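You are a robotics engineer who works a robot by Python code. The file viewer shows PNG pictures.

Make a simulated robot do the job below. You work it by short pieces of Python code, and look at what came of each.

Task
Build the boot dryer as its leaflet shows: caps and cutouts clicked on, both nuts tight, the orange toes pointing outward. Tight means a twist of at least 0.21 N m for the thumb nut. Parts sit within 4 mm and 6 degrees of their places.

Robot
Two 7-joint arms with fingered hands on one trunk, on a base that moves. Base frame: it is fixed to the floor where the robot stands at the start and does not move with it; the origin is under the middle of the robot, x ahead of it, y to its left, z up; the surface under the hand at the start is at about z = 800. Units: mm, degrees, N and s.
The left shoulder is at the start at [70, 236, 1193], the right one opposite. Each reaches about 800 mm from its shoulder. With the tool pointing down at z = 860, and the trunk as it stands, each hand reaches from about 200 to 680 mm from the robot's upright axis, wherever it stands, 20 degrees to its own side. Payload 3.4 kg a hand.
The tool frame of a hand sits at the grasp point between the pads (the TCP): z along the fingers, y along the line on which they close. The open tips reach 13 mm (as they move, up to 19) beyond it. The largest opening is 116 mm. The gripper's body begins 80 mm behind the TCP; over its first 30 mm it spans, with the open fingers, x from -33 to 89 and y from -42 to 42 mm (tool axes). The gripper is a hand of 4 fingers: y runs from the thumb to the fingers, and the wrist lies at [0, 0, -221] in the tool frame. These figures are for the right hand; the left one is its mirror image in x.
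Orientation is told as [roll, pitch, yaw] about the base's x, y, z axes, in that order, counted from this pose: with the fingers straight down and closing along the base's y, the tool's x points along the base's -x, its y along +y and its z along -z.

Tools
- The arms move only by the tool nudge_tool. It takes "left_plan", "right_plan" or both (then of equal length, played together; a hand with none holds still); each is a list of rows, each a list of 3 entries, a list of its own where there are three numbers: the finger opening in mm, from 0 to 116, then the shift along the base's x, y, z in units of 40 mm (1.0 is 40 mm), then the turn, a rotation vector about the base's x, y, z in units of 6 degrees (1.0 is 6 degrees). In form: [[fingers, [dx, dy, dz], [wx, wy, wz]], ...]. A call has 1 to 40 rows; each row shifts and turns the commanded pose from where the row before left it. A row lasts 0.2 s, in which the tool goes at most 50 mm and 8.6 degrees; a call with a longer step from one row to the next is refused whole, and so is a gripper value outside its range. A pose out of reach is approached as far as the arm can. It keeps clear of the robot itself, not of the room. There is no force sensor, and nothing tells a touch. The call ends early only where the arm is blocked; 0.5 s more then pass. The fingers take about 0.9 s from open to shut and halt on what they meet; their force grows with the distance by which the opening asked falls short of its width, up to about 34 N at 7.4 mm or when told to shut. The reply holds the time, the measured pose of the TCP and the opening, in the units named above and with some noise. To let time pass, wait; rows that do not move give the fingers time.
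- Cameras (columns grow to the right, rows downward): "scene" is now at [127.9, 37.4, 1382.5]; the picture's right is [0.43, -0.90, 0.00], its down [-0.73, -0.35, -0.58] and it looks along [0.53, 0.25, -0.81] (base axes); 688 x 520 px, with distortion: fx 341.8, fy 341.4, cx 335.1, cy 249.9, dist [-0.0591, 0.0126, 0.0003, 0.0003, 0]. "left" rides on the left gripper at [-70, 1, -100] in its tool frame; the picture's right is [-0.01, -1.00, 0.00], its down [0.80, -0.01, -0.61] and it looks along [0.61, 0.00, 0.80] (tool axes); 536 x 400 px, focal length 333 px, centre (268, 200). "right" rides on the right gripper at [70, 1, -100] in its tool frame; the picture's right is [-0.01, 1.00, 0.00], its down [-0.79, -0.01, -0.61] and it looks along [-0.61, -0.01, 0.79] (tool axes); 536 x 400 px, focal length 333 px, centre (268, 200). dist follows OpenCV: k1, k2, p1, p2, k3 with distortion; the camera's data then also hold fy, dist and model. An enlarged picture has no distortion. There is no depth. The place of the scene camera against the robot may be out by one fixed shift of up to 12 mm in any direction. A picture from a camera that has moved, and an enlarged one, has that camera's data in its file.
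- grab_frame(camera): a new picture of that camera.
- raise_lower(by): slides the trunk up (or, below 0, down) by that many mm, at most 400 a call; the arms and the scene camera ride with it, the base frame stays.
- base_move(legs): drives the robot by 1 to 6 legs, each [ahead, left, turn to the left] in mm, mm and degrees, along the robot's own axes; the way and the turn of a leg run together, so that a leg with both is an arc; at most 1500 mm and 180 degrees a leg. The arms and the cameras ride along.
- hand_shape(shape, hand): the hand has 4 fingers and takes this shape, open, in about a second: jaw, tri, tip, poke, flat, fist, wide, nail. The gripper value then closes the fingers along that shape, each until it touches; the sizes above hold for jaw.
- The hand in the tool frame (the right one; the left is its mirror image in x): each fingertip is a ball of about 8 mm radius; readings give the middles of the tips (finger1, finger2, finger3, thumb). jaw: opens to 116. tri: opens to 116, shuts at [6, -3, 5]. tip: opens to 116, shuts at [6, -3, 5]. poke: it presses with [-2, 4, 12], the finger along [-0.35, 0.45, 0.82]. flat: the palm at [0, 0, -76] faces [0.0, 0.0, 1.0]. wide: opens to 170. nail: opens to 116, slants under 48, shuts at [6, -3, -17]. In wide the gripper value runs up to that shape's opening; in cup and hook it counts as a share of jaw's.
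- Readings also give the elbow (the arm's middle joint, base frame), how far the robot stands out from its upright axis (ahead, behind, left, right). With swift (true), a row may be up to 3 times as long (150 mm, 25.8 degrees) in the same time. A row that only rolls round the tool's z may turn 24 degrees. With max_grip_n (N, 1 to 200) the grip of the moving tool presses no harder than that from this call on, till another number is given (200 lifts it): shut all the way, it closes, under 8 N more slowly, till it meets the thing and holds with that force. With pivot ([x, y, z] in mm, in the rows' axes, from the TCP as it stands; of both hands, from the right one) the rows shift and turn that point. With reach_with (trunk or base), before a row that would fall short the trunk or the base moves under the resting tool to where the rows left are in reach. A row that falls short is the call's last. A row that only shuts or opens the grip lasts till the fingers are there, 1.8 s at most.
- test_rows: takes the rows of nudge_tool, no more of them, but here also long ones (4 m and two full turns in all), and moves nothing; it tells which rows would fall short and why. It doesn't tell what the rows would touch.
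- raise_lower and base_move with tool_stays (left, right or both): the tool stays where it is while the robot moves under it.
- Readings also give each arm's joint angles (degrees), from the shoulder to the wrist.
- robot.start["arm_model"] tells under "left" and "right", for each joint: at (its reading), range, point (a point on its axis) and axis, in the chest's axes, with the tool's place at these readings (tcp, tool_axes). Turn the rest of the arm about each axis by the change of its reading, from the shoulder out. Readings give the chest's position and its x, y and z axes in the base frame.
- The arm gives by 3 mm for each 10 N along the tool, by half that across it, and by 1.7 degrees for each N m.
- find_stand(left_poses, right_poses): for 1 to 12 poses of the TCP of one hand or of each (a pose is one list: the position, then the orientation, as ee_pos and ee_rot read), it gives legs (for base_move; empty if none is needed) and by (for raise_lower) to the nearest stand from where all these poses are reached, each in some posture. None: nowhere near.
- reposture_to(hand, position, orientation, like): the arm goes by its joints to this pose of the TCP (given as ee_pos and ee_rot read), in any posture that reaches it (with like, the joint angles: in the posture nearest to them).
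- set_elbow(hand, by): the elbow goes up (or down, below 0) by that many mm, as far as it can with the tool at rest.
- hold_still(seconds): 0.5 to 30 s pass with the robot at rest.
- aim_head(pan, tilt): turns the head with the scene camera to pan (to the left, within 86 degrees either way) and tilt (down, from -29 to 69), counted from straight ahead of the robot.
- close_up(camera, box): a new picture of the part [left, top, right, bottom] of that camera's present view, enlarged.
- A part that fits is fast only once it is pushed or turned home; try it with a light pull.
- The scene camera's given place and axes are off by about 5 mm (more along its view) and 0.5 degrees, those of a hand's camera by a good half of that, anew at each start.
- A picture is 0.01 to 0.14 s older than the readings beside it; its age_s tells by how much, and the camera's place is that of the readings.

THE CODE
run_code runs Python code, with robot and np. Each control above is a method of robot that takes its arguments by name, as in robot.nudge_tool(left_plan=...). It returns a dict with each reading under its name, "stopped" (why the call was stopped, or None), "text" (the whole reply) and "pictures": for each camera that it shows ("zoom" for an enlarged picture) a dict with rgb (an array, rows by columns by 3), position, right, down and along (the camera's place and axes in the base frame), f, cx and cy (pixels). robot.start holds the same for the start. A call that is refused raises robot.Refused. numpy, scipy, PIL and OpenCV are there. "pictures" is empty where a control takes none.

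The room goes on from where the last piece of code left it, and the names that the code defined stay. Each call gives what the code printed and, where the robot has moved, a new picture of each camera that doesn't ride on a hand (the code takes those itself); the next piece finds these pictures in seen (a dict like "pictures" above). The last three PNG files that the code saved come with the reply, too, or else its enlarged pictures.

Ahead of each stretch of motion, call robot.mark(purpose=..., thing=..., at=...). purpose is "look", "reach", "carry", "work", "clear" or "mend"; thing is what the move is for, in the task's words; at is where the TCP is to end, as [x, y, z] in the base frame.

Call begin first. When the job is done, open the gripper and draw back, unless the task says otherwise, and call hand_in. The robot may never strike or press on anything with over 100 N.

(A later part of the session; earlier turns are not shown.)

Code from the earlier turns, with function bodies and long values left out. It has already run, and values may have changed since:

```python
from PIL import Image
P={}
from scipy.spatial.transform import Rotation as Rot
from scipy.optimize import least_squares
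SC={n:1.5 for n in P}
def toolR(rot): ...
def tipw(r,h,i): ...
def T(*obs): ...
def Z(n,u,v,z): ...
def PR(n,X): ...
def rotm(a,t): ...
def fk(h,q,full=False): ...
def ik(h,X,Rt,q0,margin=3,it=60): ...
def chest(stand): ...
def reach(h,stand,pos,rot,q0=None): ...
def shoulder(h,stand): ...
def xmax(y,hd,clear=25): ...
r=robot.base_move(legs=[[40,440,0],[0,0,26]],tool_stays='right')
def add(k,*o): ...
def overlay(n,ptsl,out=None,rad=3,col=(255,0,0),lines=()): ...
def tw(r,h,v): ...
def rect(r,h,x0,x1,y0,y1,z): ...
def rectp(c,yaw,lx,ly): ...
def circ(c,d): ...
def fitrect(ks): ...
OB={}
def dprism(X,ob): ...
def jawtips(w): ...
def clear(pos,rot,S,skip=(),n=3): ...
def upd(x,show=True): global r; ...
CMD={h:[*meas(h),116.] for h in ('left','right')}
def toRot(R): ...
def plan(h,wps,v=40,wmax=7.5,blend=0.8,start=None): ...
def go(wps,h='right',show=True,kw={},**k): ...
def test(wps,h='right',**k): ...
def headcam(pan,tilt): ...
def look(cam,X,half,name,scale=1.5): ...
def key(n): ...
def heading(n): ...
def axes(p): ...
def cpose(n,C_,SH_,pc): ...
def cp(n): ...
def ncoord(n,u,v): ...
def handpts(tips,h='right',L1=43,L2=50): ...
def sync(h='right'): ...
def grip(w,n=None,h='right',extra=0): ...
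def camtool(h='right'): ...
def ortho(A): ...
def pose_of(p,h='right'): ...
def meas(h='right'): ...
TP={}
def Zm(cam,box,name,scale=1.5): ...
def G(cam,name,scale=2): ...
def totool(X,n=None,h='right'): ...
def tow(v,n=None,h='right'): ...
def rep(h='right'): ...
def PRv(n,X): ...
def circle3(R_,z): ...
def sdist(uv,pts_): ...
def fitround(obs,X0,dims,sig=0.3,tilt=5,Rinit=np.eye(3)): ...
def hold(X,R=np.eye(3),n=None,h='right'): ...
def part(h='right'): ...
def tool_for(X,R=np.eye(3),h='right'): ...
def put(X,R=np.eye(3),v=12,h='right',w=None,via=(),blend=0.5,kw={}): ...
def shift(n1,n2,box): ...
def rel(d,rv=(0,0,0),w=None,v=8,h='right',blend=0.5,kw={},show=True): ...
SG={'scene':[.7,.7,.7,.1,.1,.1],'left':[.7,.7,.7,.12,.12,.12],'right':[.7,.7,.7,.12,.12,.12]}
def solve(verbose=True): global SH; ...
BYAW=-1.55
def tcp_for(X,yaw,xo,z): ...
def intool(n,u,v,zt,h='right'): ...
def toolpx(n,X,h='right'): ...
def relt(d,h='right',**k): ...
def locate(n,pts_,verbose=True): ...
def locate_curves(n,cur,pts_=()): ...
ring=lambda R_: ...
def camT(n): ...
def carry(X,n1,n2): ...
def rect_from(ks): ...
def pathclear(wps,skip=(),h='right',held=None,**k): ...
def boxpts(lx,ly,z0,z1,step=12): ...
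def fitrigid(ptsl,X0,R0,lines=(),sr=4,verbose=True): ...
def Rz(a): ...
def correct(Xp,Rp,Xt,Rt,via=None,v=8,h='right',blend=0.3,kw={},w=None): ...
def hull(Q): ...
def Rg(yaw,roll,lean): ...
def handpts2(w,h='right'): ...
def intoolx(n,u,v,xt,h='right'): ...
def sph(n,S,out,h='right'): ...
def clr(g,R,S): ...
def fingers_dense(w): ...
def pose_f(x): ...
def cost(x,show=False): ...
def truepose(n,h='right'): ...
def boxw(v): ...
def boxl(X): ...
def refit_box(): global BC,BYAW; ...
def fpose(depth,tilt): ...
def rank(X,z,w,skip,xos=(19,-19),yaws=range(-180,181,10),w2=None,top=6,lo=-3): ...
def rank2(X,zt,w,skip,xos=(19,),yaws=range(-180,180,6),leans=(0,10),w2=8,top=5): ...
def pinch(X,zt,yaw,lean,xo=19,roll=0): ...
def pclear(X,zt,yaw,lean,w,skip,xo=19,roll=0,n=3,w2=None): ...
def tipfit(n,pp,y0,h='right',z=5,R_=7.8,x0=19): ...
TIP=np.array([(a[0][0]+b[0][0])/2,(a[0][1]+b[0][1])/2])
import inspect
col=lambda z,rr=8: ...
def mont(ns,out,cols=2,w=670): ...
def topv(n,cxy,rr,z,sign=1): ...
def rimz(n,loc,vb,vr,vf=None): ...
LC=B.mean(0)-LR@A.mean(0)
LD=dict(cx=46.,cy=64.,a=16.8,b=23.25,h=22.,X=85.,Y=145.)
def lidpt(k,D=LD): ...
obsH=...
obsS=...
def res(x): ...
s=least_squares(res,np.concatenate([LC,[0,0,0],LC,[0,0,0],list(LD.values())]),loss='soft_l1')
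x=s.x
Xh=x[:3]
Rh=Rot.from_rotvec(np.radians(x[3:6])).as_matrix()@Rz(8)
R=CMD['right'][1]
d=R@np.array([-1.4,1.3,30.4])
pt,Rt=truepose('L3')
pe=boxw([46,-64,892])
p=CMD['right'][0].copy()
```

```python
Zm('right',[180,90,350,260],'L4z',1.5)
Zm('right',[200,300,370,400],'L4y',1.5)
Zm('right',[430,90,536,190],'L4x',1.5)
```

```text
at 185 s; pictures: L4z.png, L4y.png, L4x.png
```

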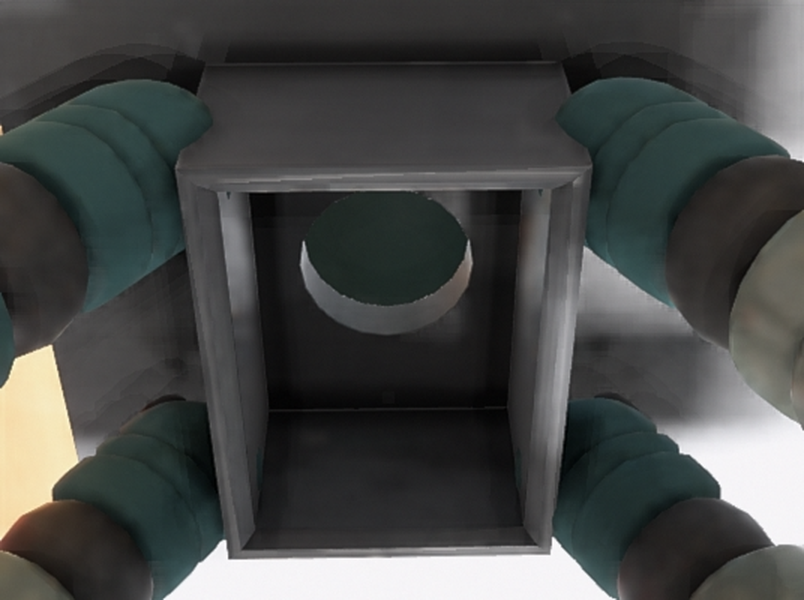

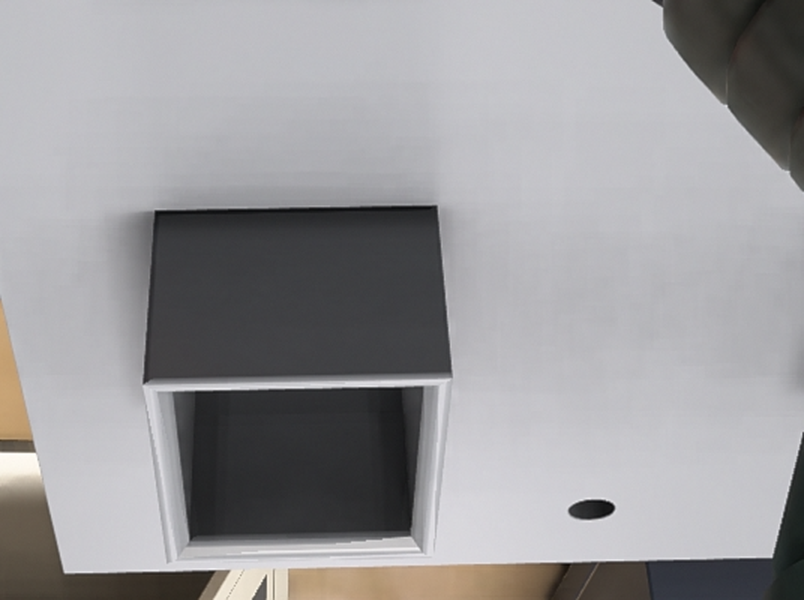

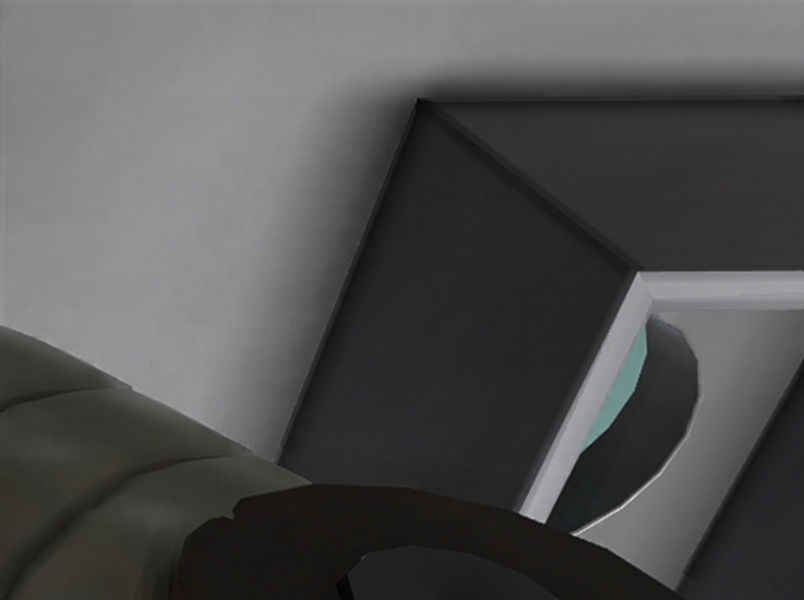

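```python
def lidfit(obs,X0,yaw): return fitrigid([(n,lidpt(k),(u,v)) for n,k,u,v in obs],X0,Rz(yaw))
oH=[('L4z','sBR_BR',176,168),('L4z','sBR_FR',592,166),('L4z','sBR_FL',551,554),('L4z','sBR_BL',228,558),('L4z','sBR_BR0',206,63),('L4z','sBR_FR0',563,62),
('L4y','sBL_BR',143,384),('L4y','sBL_FR',452,377),('L4y','sBL_FL',434,557),('L4y','sBL_BL',165,563),('L4y','sBL_BR0',155,211),('L4y','sBL_FR0',437,206),('L4y','holeL',592,509),('L4y','lidBL',63,573),
('L4x','sFR_BR',637,271),('L4x','sFR_BR0',418,98)]
X4,R4=lidfit(oH,LC+[0,0,45],8)
oS=[('sL4','holeL',170,429),('sL4','holeR',817,330),('sL4','holeS',549,512),('sL4','lidBL',77,256),('sL4','lidFL',167,646),('sL4','lidFR',965,515),('sL4','sFR_FL',676,475),('sL4','sFR_FR',806,455),('sL4','sFR_BR',767,377),('sL4','sFR_BL',643,394),('sL4','sFL_FL',323,531),('sL4','sFL_FR',455,511),('sL4','sFL_BL',298,448),('sL4','sFL_BR',426,429),('sL4','sBL_FL',257,315),('sL4','sBL_FR',380,298),('sL4','sBL_BL',235,246),('sL4','sBL_BR',355,229)]
X4s,R4s=lidfit(oS,LC+[0,0,45],8)
pt,Rt=TP['L4z']['right'];inh=(Rt.T@(X4-pt),Rt.T@R4);print(inh)
# where the pins are for the scene camera
for k,(u,v),z in (('studL',(113,332),888),('studR',(869,328),888),('pinS',(461,503),887),('boxBL',(149,142),871),('boxBR',(936,138),871),('boxFR',(922,604),871)):
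    print(k,boxl(Z('sL1',u,v,z)))
OBl={k:OB.pop(k) for k in ('lid','sFR','sBR','sFL','sBL')}
held=boxpts(170,290,-6,0,14);held[:,:3]=held[:,:3]@inh[1].T+inh[0]
pC,RC,_=CMD['right']
Rtar=Rz(BYAW)@R4.T@RC   # commanded turn that levels the lid and lines it up
def lid_tcp(Xl): return pC+(np.array(Xl)-Rz(BYAW)@R4.T@(X4-pt))-pt
print(toRot(Rtar),lid_tcp(boxw([0,0,901])))
wp=[([640,190,935],None,None,20),([535,265,942],None,None,25),([503,400,938],Rtar,None,25),(lid_tcp(boxw([0,0,915])),None,None,25),(lid_tcp(boxw([0,0,902])),None,None,8)]
test(wp,blend=0.9);print(pathclear(wp,held=held,blend=0.9),pathclear(wp,held=held,blend=0.9,skip=('studL','studR','pinS')))
```

```text
pos [595.49, 244.53, 866.69] rot vs nominal [-1.42, -1.59, -0.25] sd [0.06, 0.07, 0.09, 0.05, 0.11, 0.04] res [0, 0, 0, -1, -1, 0, 1, 1, 0, 1, -2, 0, 0, -1, 0, 0, -1, -1, 3, -1, 0, 0, 0, 0, 0, 1, -1, 1, 0, -1, 2, 1]
pos [594.57, 243.88, 865.13] rot vs nominal [-1.12, -1.39, -0.35] sd [0.72, 0.37, 0.99, 0.25, 0.35, 0.15] res [0, 0, -1, 0, 1, 0, 0, 0, 2, -1, 1, 0, 2, 1, 0, 1, -1, -2, -1, 0, -1, 1, 0, 1, -1, -1, -1, -2, 1, 3, 0, 2, 0, -1, 0, -1]
(array([-64.6,  44.9,  17.9]), array([[ 0., -1., -0.],
       [-1., -0.,  0.],
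       [-0.,  0., -1.]]))
studL [  1.  127.1 888. ]
studR [   0.9 -125.5  888. ]
pinS [-57.3   0.2 887. ]
boxBL [ 84.8 145.9 871. ]
boxBR [  85. -145.  871.]
boxFR [ -84.2 -145.3  871. ]
[ 1.4 -1.6 88.8] [495.9 549.3 918. ]
25 every row is in reach
right fingertips at the last pose, as now bent (base frame): [[473.0, 530.0, 914.0], [475.0, 568.0, 915.0], [519.0, 567.0, 914.0], [517.0, 529.0, 914.0]]
(7.9, 'studR', 24) (15.3, 'sh2', 1)
at 185 s; pictures: scene
```

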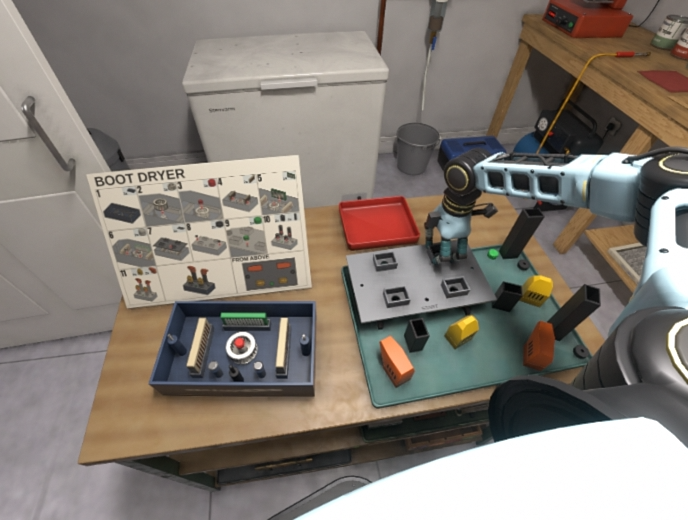

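```python
wp[-1]=(lid_tcp(boxw([0,0,904])),None,None,8)
go(wp,blend=0.9)
G('right','L5')
look('scene',boxw([0,0,870]),180,'sL5')
```

```text
t 191.2 right [496.6 549.4 921.6] [1.64, -0.89, 89.21] w 32.5 q [83, 30, -105, 94, 84, -71, -89] stopped None ["right joints allow a turn about the tool's z of: [260.0, -80.0]"]
  err [0.7 0.1 0.6] rows 25
at 191 s; pictures: scene, L5.png, sL5.png
```

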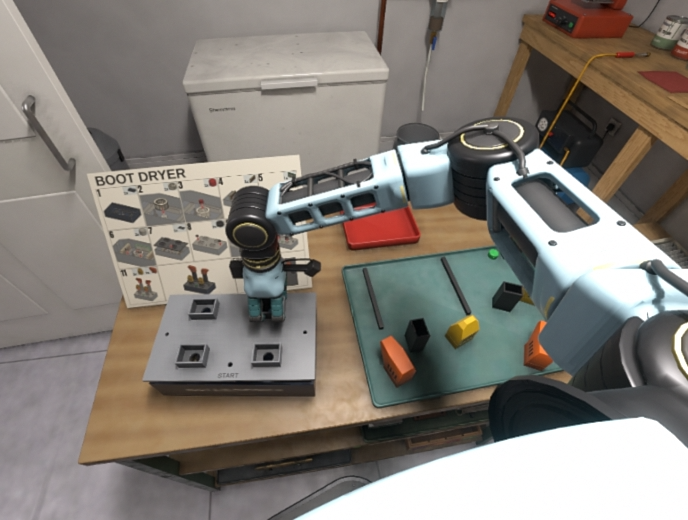

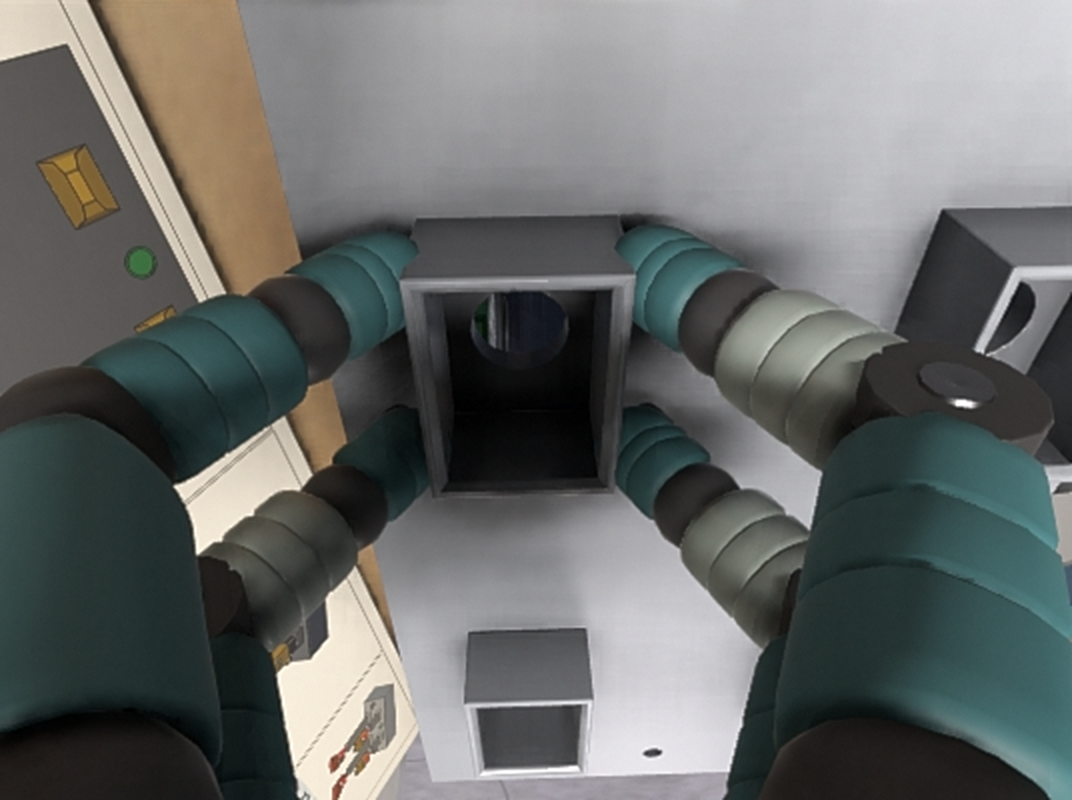

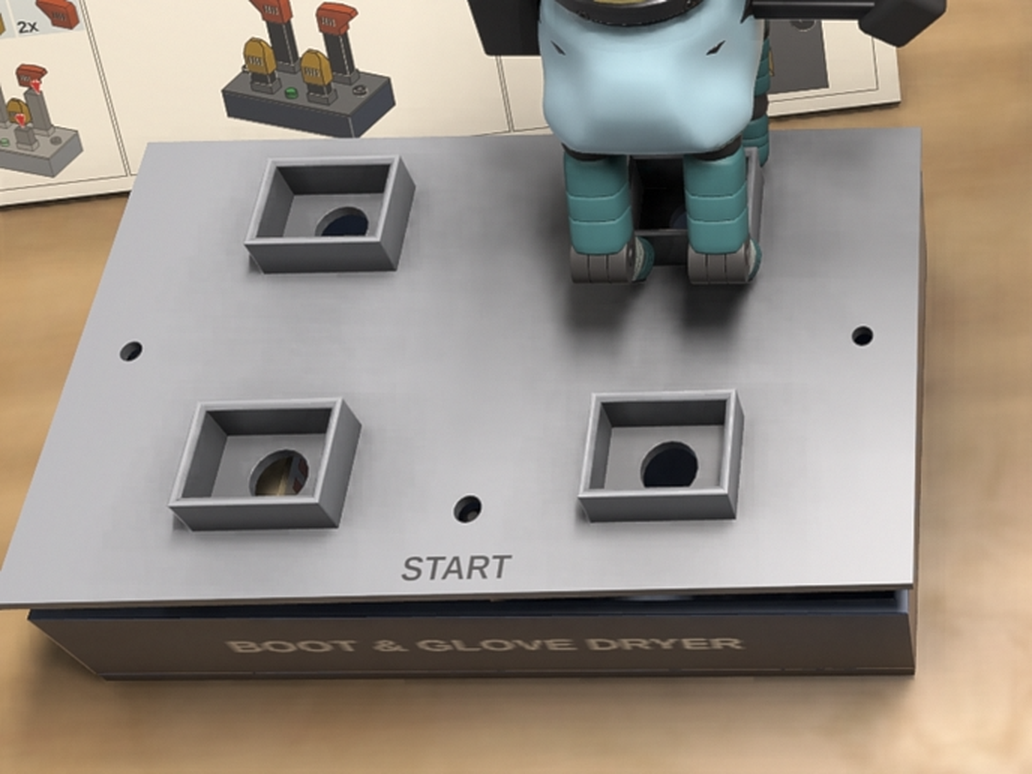

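```python
look('scene',boxw([-45,115,885]),75,'sL5a',1.2)
look('scene',boxw([-45,-115,885]),75,'sL5b',1.2)
Zm('right',[180,90,350,260],'L5z',1.5)
Zm('right',[200,300,370,400],'L5y',1.5)
Zm('right',[430,90,536,190],'L5x',1.5)
mont(['L5z','L5y','L5x'],'m1',2,804)
import os,time
for n in ('sL5a','sL5b'):
    im=Image.open(n+'.png');im.load();im.save(n+'.png')
print([ (n,np.round(P[n]['position'],1).tolist()) for n in ('sL1','sL1l','sL4','sL5','sL5a','sL5b')])
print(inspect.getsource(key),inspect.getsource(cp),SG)
```

```text
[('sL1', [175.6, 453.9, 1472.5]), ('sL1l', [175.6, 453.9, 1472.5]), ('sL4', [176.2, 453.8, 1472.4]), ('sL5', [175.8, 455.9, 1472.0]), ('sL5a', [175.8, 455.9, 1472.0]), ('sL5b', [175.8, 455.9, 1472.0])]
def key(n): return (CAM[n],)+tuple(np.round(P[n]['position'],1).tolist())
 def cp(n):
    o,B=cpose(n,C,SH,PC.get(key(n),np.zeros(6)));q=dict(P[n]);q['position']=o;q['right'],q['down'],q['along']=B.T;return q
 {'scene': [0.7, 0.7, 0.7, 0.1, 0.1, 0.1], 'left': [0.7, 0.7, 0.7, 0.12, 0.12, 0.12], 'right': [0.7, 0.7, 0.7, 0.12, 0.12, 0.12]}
at 191 s; pictures: m1.png, sL5a.png, sL5b.png
```

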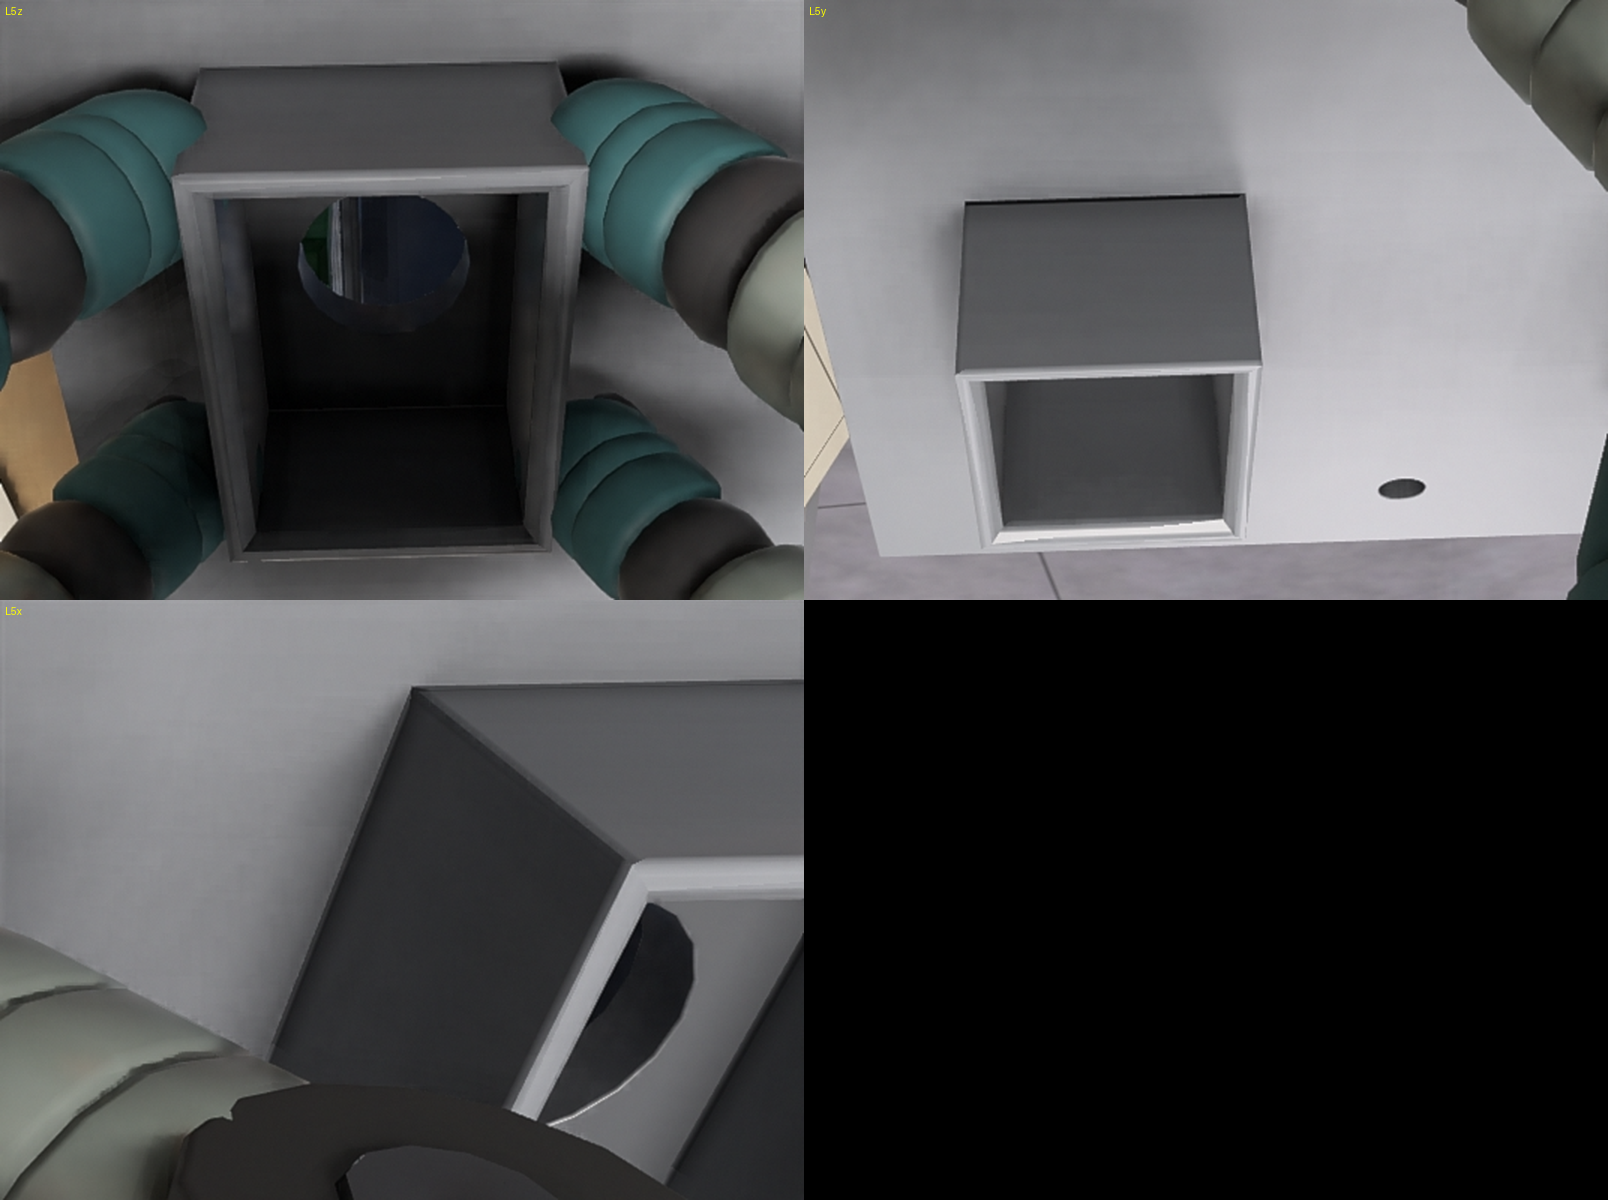

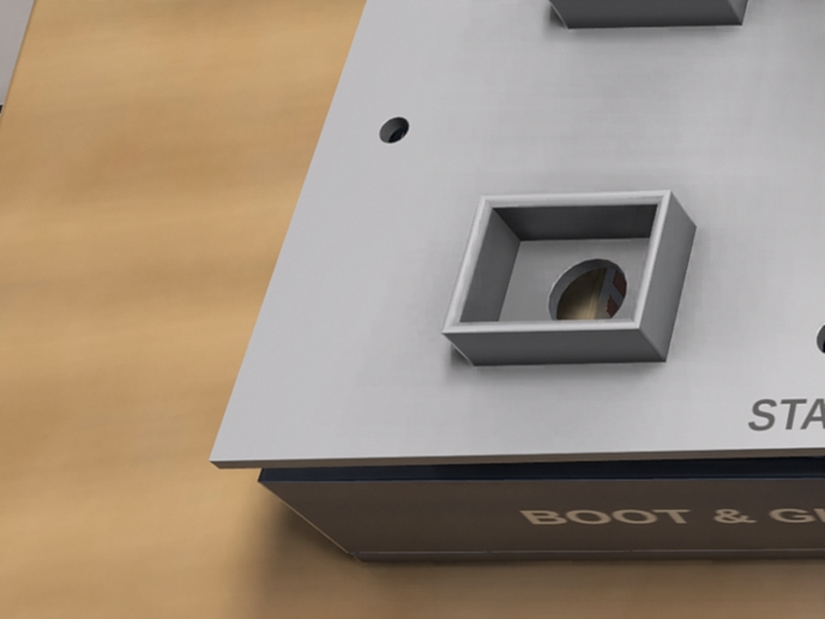

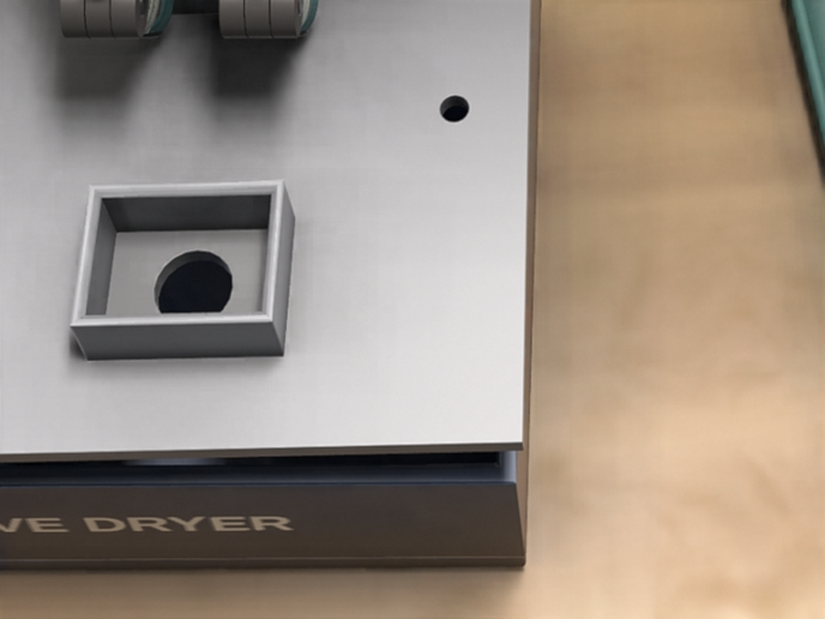

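```python
locate('sL1',[('sL1',boxw([0,126,888]),113,332),('sL1',boxw([0,-126,888]),869,328),('sL1',boxw([-58,0,887]),461,503),('sL1',boxw([85,145,871]),149,142),('sL1',boxw([85,-145,871]),936,138),('sL1',boxw([-85,-145,871]),922,604)])
REF={'bFL':Z('sL1',73,675,803),'bFR':Z('sL1',928,669,803),'leafC':Z('sL1',914,66,803)}
print({k:boxl(v) for k,v in REF.items()})
locate('sL5',[('sL5a',boxw([-85,145,871]),258,481),('sL5b',boxw([-85,-145,871]),517,482),('sL5',REF['bFL'],104,679),('sL5',REF['bFR'],915,674),('sL5',REF['leafC'],900,102)])
oS=[('sL5a','holeL',394,130),('sL5b','holeR',454,108),('sL5','holeS',468,509),('sL5','lidBL',149,142),('sL5','lidBR',920,128),('sL5a','lidFL',210,460),('sL5b','lidFR',522,442),('sL5b','sFR_FL',70,322),('sL5b','sFR_FR',273,320),('sL5b','sFR_BR',284,180),('sL5b','sFR_BL',90,185),('sL5a','sFL_FL',443,333),('sL5a','sFL_FR',640,328),('sL5a','sFL_BL',482,195),('sL5a','sFL_BR',671,190),('sL5','sBL_FL',245,243),('sL5','sBL_FR',379,241),('sL5','sBL_BL',271,158),('sL5','sBL_BR',401,155)]
X5s,R5s=lidfit(oS,boxw([0,0,903]),BYAW);print(boxl(X5s))
oH=[('L5z','sBR_BR',172,176),('L5z','sBR_FR',588,168),('L5z','sBR_FL',552,551),('L5z','sBR_BL',230,561),('L5z','sBR_BR0',201,69),('L5z','sBR_FR0',557,62),
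('L5y','sBL_BR',956-804,374),('L5y','sBL_FR',1262-804,365),('L5y','sBL_FL',1246-804,539),('L5y','sBL_BL',982-804,548),('L5y','sBL_BR0',965-804,203),('L5y','sBL_FR0',1245-804,194),('L5y','holeL',1402-804,488),('L5y','lidBL',880-804,557),
('L5x','sFR_BR',632,262),('L5x','sFR_BR0',412,87)]
X5,R5=lidfit(oH,boxw([0,0,903]),BYAW);print(boxl(X5))
for X_,R_ in ((X5s,R5s),(X5,R5)): print([np.round(boxl(X_+R_@lidpt(k)),1).tolist() for k in ('holeL','holeR','holeS')])
```

```text
cam sL1 [-0.17, 0.39, 0.17, -0.03, 0.04, 0.03] res [1.0, 1.3, 0.5, 0.5, -0.5, 0.4, 1.1, -1.9, -1.0, -2.1, -1.7, 0.4]
{'bFL': array([-84. , 145.9, 803. ]), 'bFR': array([ -84.4, -144.6,  803. ]), 'leafC': array([ 160.9, -131.4,  803. ])}
cam sL5 [-0.21, 0.21, 0.36, -0.05, 0.04, 0.02] res [-0.3, 0.2, -1.1, -0.2, 1.6, -0.1, -0.2, -0.4, 1.0, 1.2]
pos [451.65, 612.79, 902.4] rot vs nominal [-0.55, 0.16, 0.68] sd [0.34, 0.25, 0.71, 0.19, 0.22, 0.08] res [1, 0, 0, 0, 0, -1, 0, 0, 0, -1, -1, 1, 0, 0, 0, 3, -1, 1, 0, 0, 0, -1, 0, -1, 0, 0, 1, -1, 2, 0, -1, 1, 1, 1, -2, 0, 0, 0]
[ -3.2  -1.8 902.4]
pos [451.78, 614.46, 904.85] rot vs nominal [-0.93, 0.02, 0.89] sd [0.05, 0.07, 0.1, 0.05, 0.1, 0.04] res [1, 1, 0, 0, -2, 2, 1, 0, 0, 0, -1, 0, 0, 0, 0, -1, -1, -1, 0, -1, 0, 0, 0, 0, 0, 1, -2, 1, -1, 0, 2, -1]
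[ -3.1  -0.2 904.9]
[[-4.7, 124.2, 901.2], [-1.7, -127.8, 903.6], [-61.2, -2.5, 902.6]]
[[-5.0, 125.8, 902.8], [-1.1, -126.1, 906.9], [-61.1, -1.1, 904.9]]
at 191 s; pictures: none, as the robot has not moved
```

```python
Xl=boxw([-3.3,-1.6,903.0]);Rl=Rot.from_rotvec(np.radians([-0.9,0.0,0.73])).as_matrix()@Rz(BYAW)
p,R,_=CMD['right'];pm=meas('right')[0];dR=Rz(BYAW)@Rl.T
end=p+(boxw([0,0,894.3])+dR@(pm-Xl))-pm
go([(end,dR@R,None,4)],blend=0.4)
look('scene',boxw([0,0,870]),180,'sL6')
look('scene',boxw([-45,115,885]),75,'sL6a',1.2)
look('scene',boxw([-45,-115,885]),75,'sL6b',1.2)
look('scene',boxw([-58,0,885]),75,'sL6c',1.2)
Zm('right',[200,300,370,400],'L6y',1.5)
def crop(n,X,hw=25,s=8):
    u,v=PR(n,X)/SC[n];im=Image.fromarray(P[n]['rgb']).crop((int(u)-hw,int(v)-hw,int(u)+hw,int(v)+hw));return im.resize((2*hw*s,2*hw*s),Image.BICUBIC),(int(u)-hw,int(v)-hw)
M=Image.new('RGB',(1200,400))
for i,(n,l) in enumerate((('sL6a',(0,126,894)),('sL6c',(-58,0,894)),('sL6b',(0,-126,894)))):
    im,o=crop(n,boxw(l));M.paste(im.point(lambda v:int(255*(v/255)**0.6)),(400*i,0));print(n,o)
for n in ('sL6a','sL6b'):
    im=Image.open(n+'.png');im.load();im.save(n+'.png')
M.save('m1.png')
```

```text
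t 192.6 right [499.5 548.5 909.9] [1.72, -2.02, 88.11] w 32.6 q [82, 30, -105, 93, 83, -69, -89] stopped None ["right joints allow a turn about the tool's z of: [260.0, -80.0]"]
  err [ 1.  -1.4 -1.3] rows 5
sL6a (312, 81)
sL6c (305, 216)
sL6b (350, 76)
at 193 s; pictures: scene, sL6a.png, sL6b.png, m1.png
```

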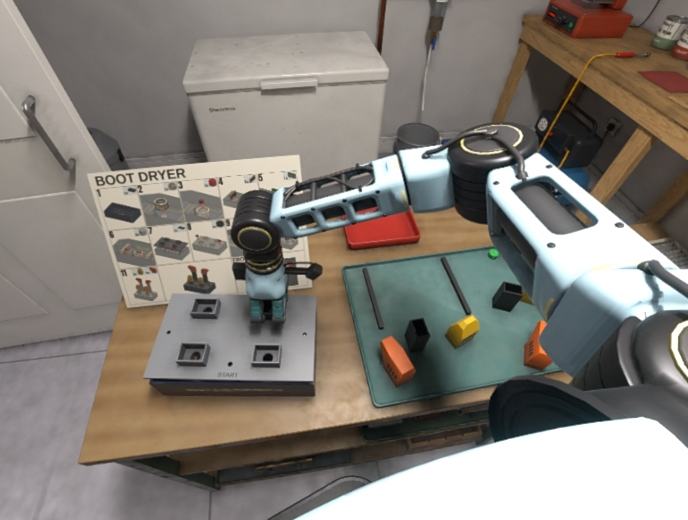

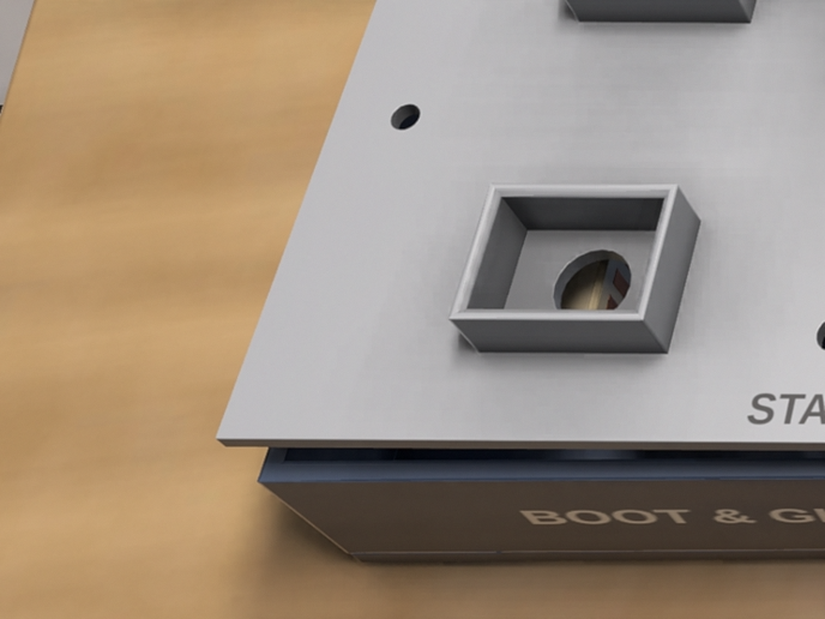

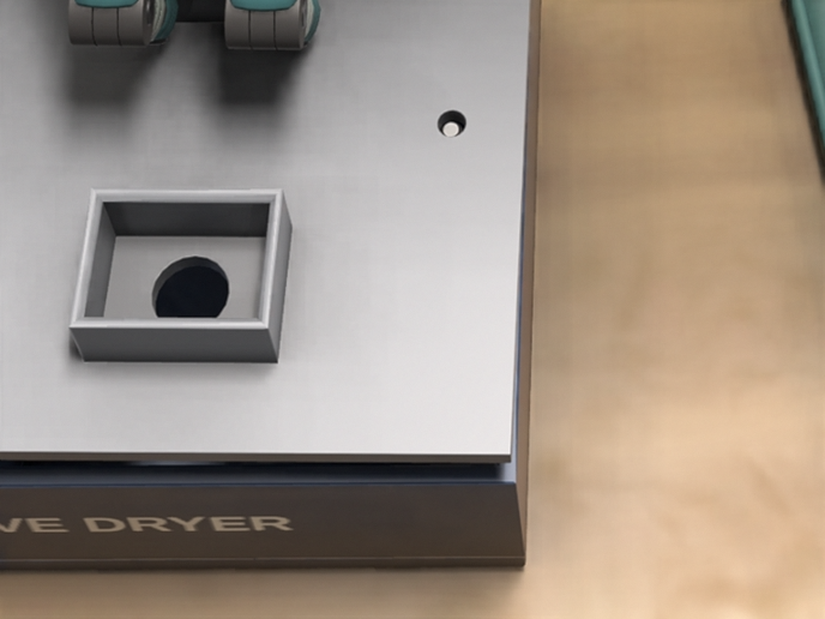

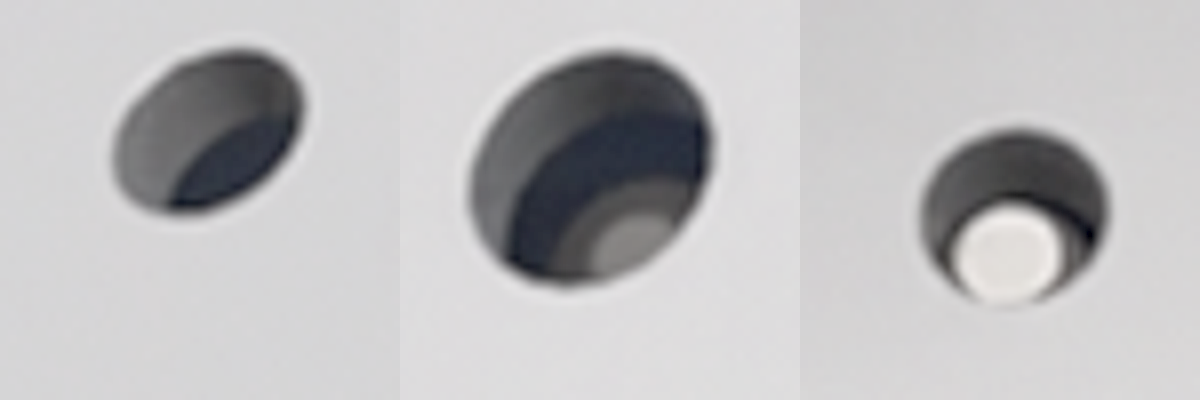

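```python
def save3(*ns):
    for n in ns:
        im=Image.open(n+'.png');im.load();im.save(n+'.png')
save3('sL6','L6y')
```

```text
at 193 s; pictures: sL6.png, L6y.png
```

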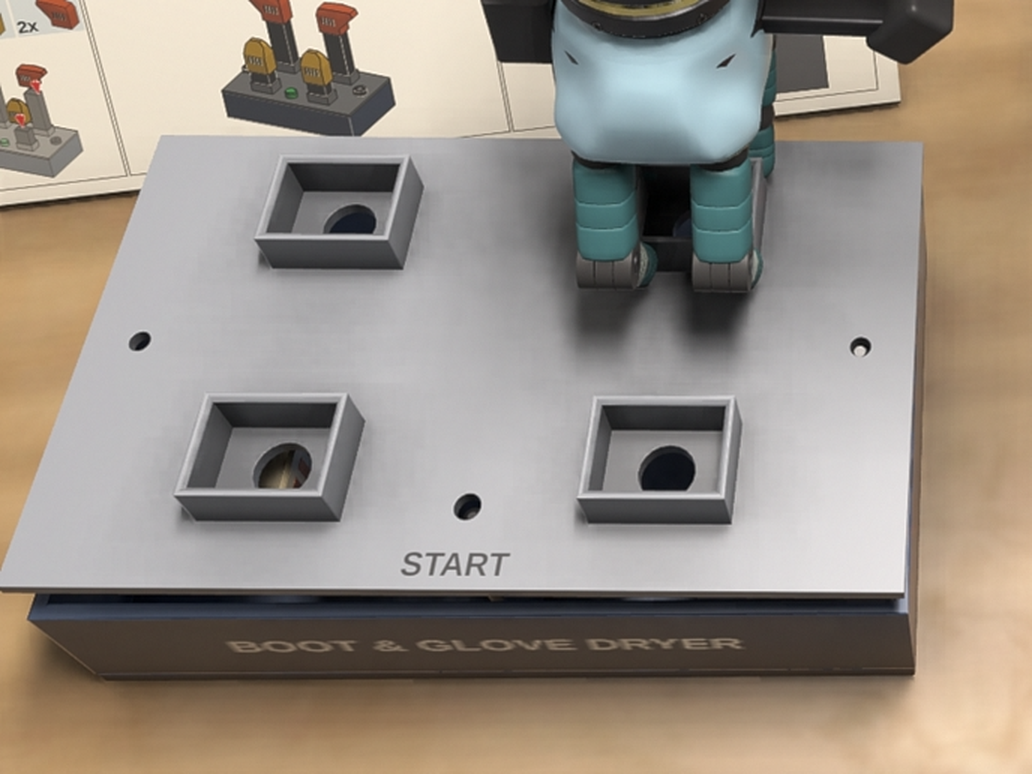

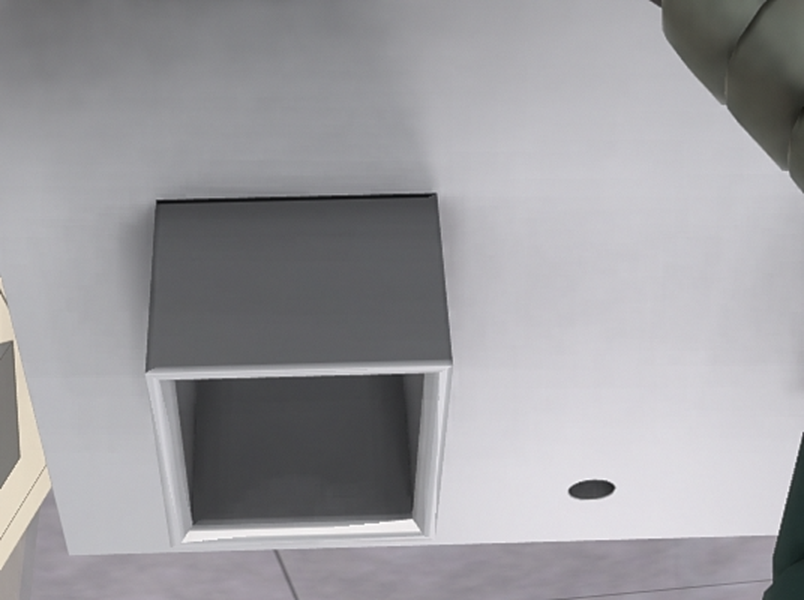

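```python
locate('sL6',[('sL6a',boxw([-85,145,871]),258,481),('sL6b',boxw([-85,-145,871]),517,482),('sL6',REF['bFL'],104,679),('sL6',REF['bFR'],915,674),('sL6',REF['leafC'],900,102)])
oS=[('sL6a','holeL',405,117),('sL6b','holeR',452,123.5),('sL6','holeS',468,506),('sL6','lidBL',161,135),('sL6','lidBR',923,142),('sL6a','lidFL',217,438),('sL6b','lidFR',511,454),('sL6b','sFR_FL',70,326),('sL6b','sFR_FR',268,327),('sL6b','sFR_BR',283,189),('sL6b','sFR_BL',92,190),('sL6a','sFL_FL',450,319),('sL6a','sFL_FR',644,319),('sL6a','sFL_BL',492,184),('sL6a','sFL_BR',678,185),('sL6','sBL_FL',255,239),('sL6','sBL_FR',388,239),('sL6','sBL_BL',281,155),('sL6','sBL_BR',410,155)]
X6s,R6s=lidfit(oS,boxw([0,0,895]),BYAW);print(boxl(X6s))
print([np.round(boxl(X6s+R6s@lidpt(k)),1).tolist() for k in ('holeL','holeR','holeS')])
print('studR seen',boxl(Z('sL6b',(350+(1008-800)/8)*1.2,(76+255/8)*1.2,888)),'pinS',boxl(Z('sL6c',(305+(640-400)/8)*1.2,(216+250/8)*1.2,887)))
for z in (892,894,896,898,900): print(z,[np.round(boxl(Z(n,u,v,z))[:2],1).tolist() for n,k,u,v in oS[:3]])
# hand camera: same hold as before
pt,Rt=TP['L6y']['right'];p5,R5t=TP['L5y']['right'];X6=pt+Rt@R5t.T@(X5-p5);R6=Rt@R5t.T@R5
print([np.round(boxl(X6+R6@lidpt(k)),1).tolist() for k in ('holeL','holeR','holeS')],Rot.from_matrix(R6@Rz(BYAW).T).as_rotvec(degrees=True))
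```

```text
cam sL6 [-0.22, 0.22, 0.33, -0.05, 0.04, 0.02] res [-0.3, 0.2, -1.1, -0.2, 1.6, -0.1, -0.2, -0.4, 1.0, 1.2]
pos [455.56, 614.05, 894.02] rot vs nominal [0.55, 0.42, -0.54] sd [0.36, 0.27, 0.73, 0.19, 0.22, 0.08] res [1, 0, -1, -1, 0, 0, 1, 0, 0, 0, -1, 1, -1, 0, -1, 1, 0, 1, 1, 0, 0, -2, 0, -1, 0, 1, 0, -1, 1, 0, -1, 0, 0, 1, 0, -1, 0, 1]
[  0.7  -0.5 894. ]
[[1.9, 125.5, 895.2], [-0.5, -126.5, 892.8], [-57.3, 0.1, 894.5]]
studR seen [   0.  -126.1  888. ] pinS [-57.7  -0.  887. ]
892 [[3.4, 127.5], [-0.2, -126.6], [-56.3, 0.8]]
894 [[2.5, 126.4], [-1.2, -126.7], [-57.0, 0.2]]
896 [[1.5, 125.4], [-2.2, -126.9], [-57.8, -0.4]]
898 [[0.5, 124.3], [-3.1, -127.1], [-58.6, -1.0]]
900 [[-0.5, 123.3], [-4.1, -127.3], [-59.4, -1.6]]
[[1.5, 126.3, 894.9], [0.6, -125.7, 894.1], [-56.9, 0.5, 894.6]] [ 0.2  0.1 -0.2]
at 193 s; pictures: none, as the robot has not moved
```

```python
p,R,_=CMD['right'];pm=meas('right')[0]
dR=Rot.from_rotvec(np.radians([-0.2,-0.2,0.38])).as_matrix()
piv=boxw([-0.5,-126.5,893]);e=p+(piv+[0.3,0.3,0]+dR@(pm-piv))-pm
print(e-p)
go([(e,dR@R,None,1),(e+[0,0,-8],None,None,3)],blend=0.3)
look('scene',boxw([0,0,870]),180,'sL7')
Zm('right',[200,300,370,400],'L7y',1.5)
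```

```text
[-0.2  0.7 -0. ]
t 193.7 right [500.7 549.  902.1] [1.41, -1.58, 88.79] w 32.6 q [81, 29, -105, 91, 83, -69, -89] stopped None ["right joints allow a turn about the tool's z of: [260.0, -80.0]"]
  err [ 2.4 -1.7 -1.2] rows 5
at 194 s; pictures: scene, sL7.png, L7y.png
```

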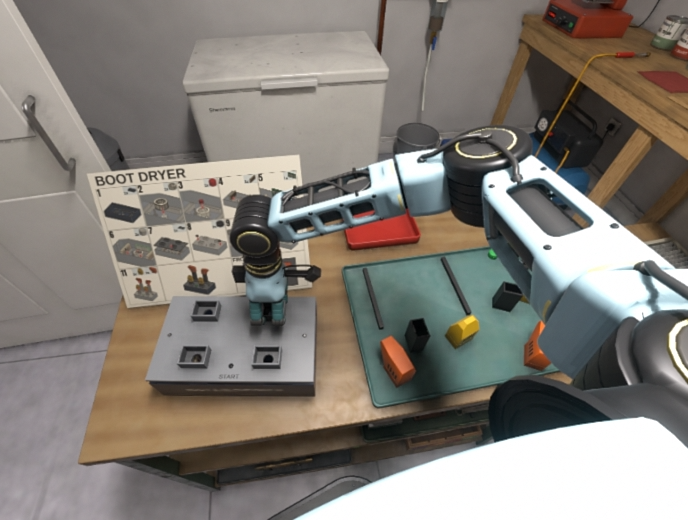

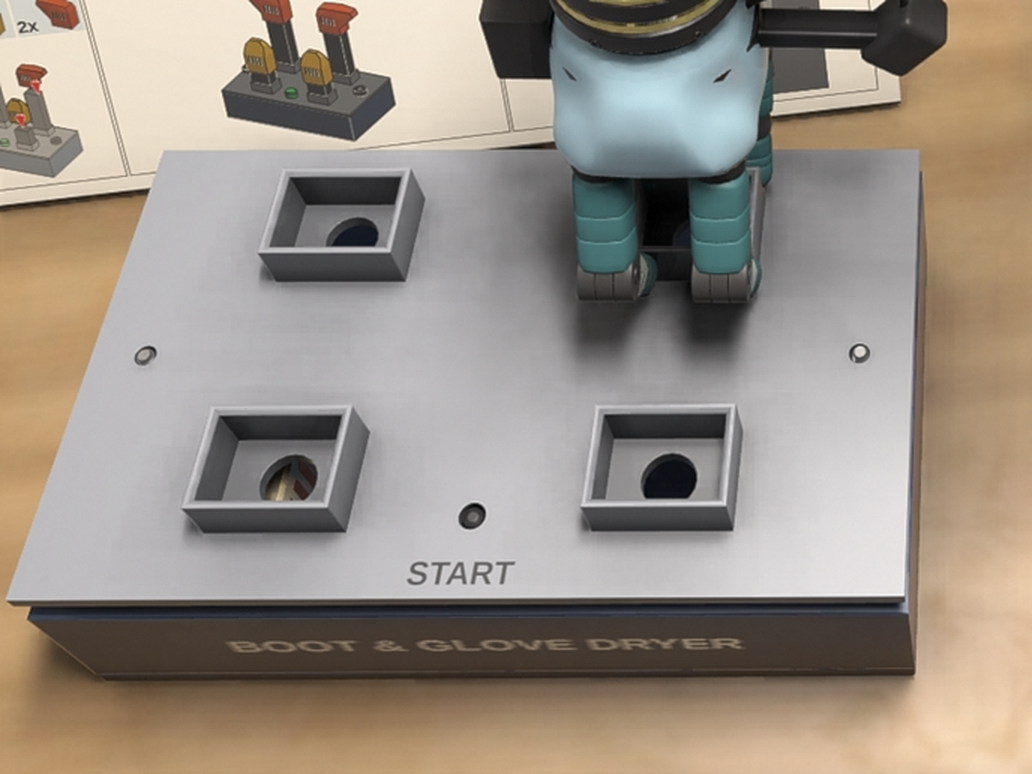

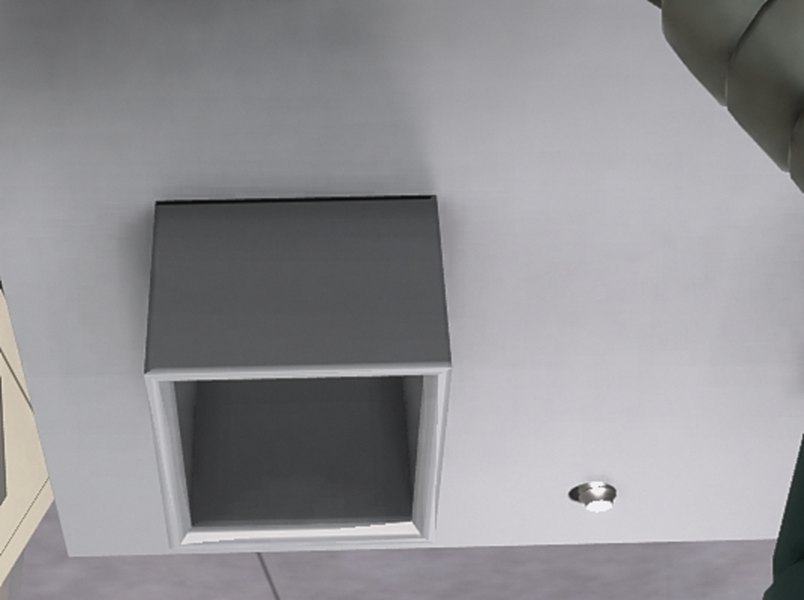

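```python
rel([-0.3,0,-12],v=4,blend=0.3)
look('scene',boxw([0,0,870]),180,'sL8')
Zm('right',[200,300,370,400],'L8y',1.5)
```

```text
t 195.0 right [499.5 549.4 893.5] [1.28, -1.78, 88.69] w 32.5 q [80, 28, -106, 90, 82, -68, -89] stopped None ["right joints allow a turn about the tool's z of: [260.0, -80.0]"]
  err [ 1.5 -1.2  2.3] rows 5
at 195 s; pictures: scene, sL8.png, L8y.png
```

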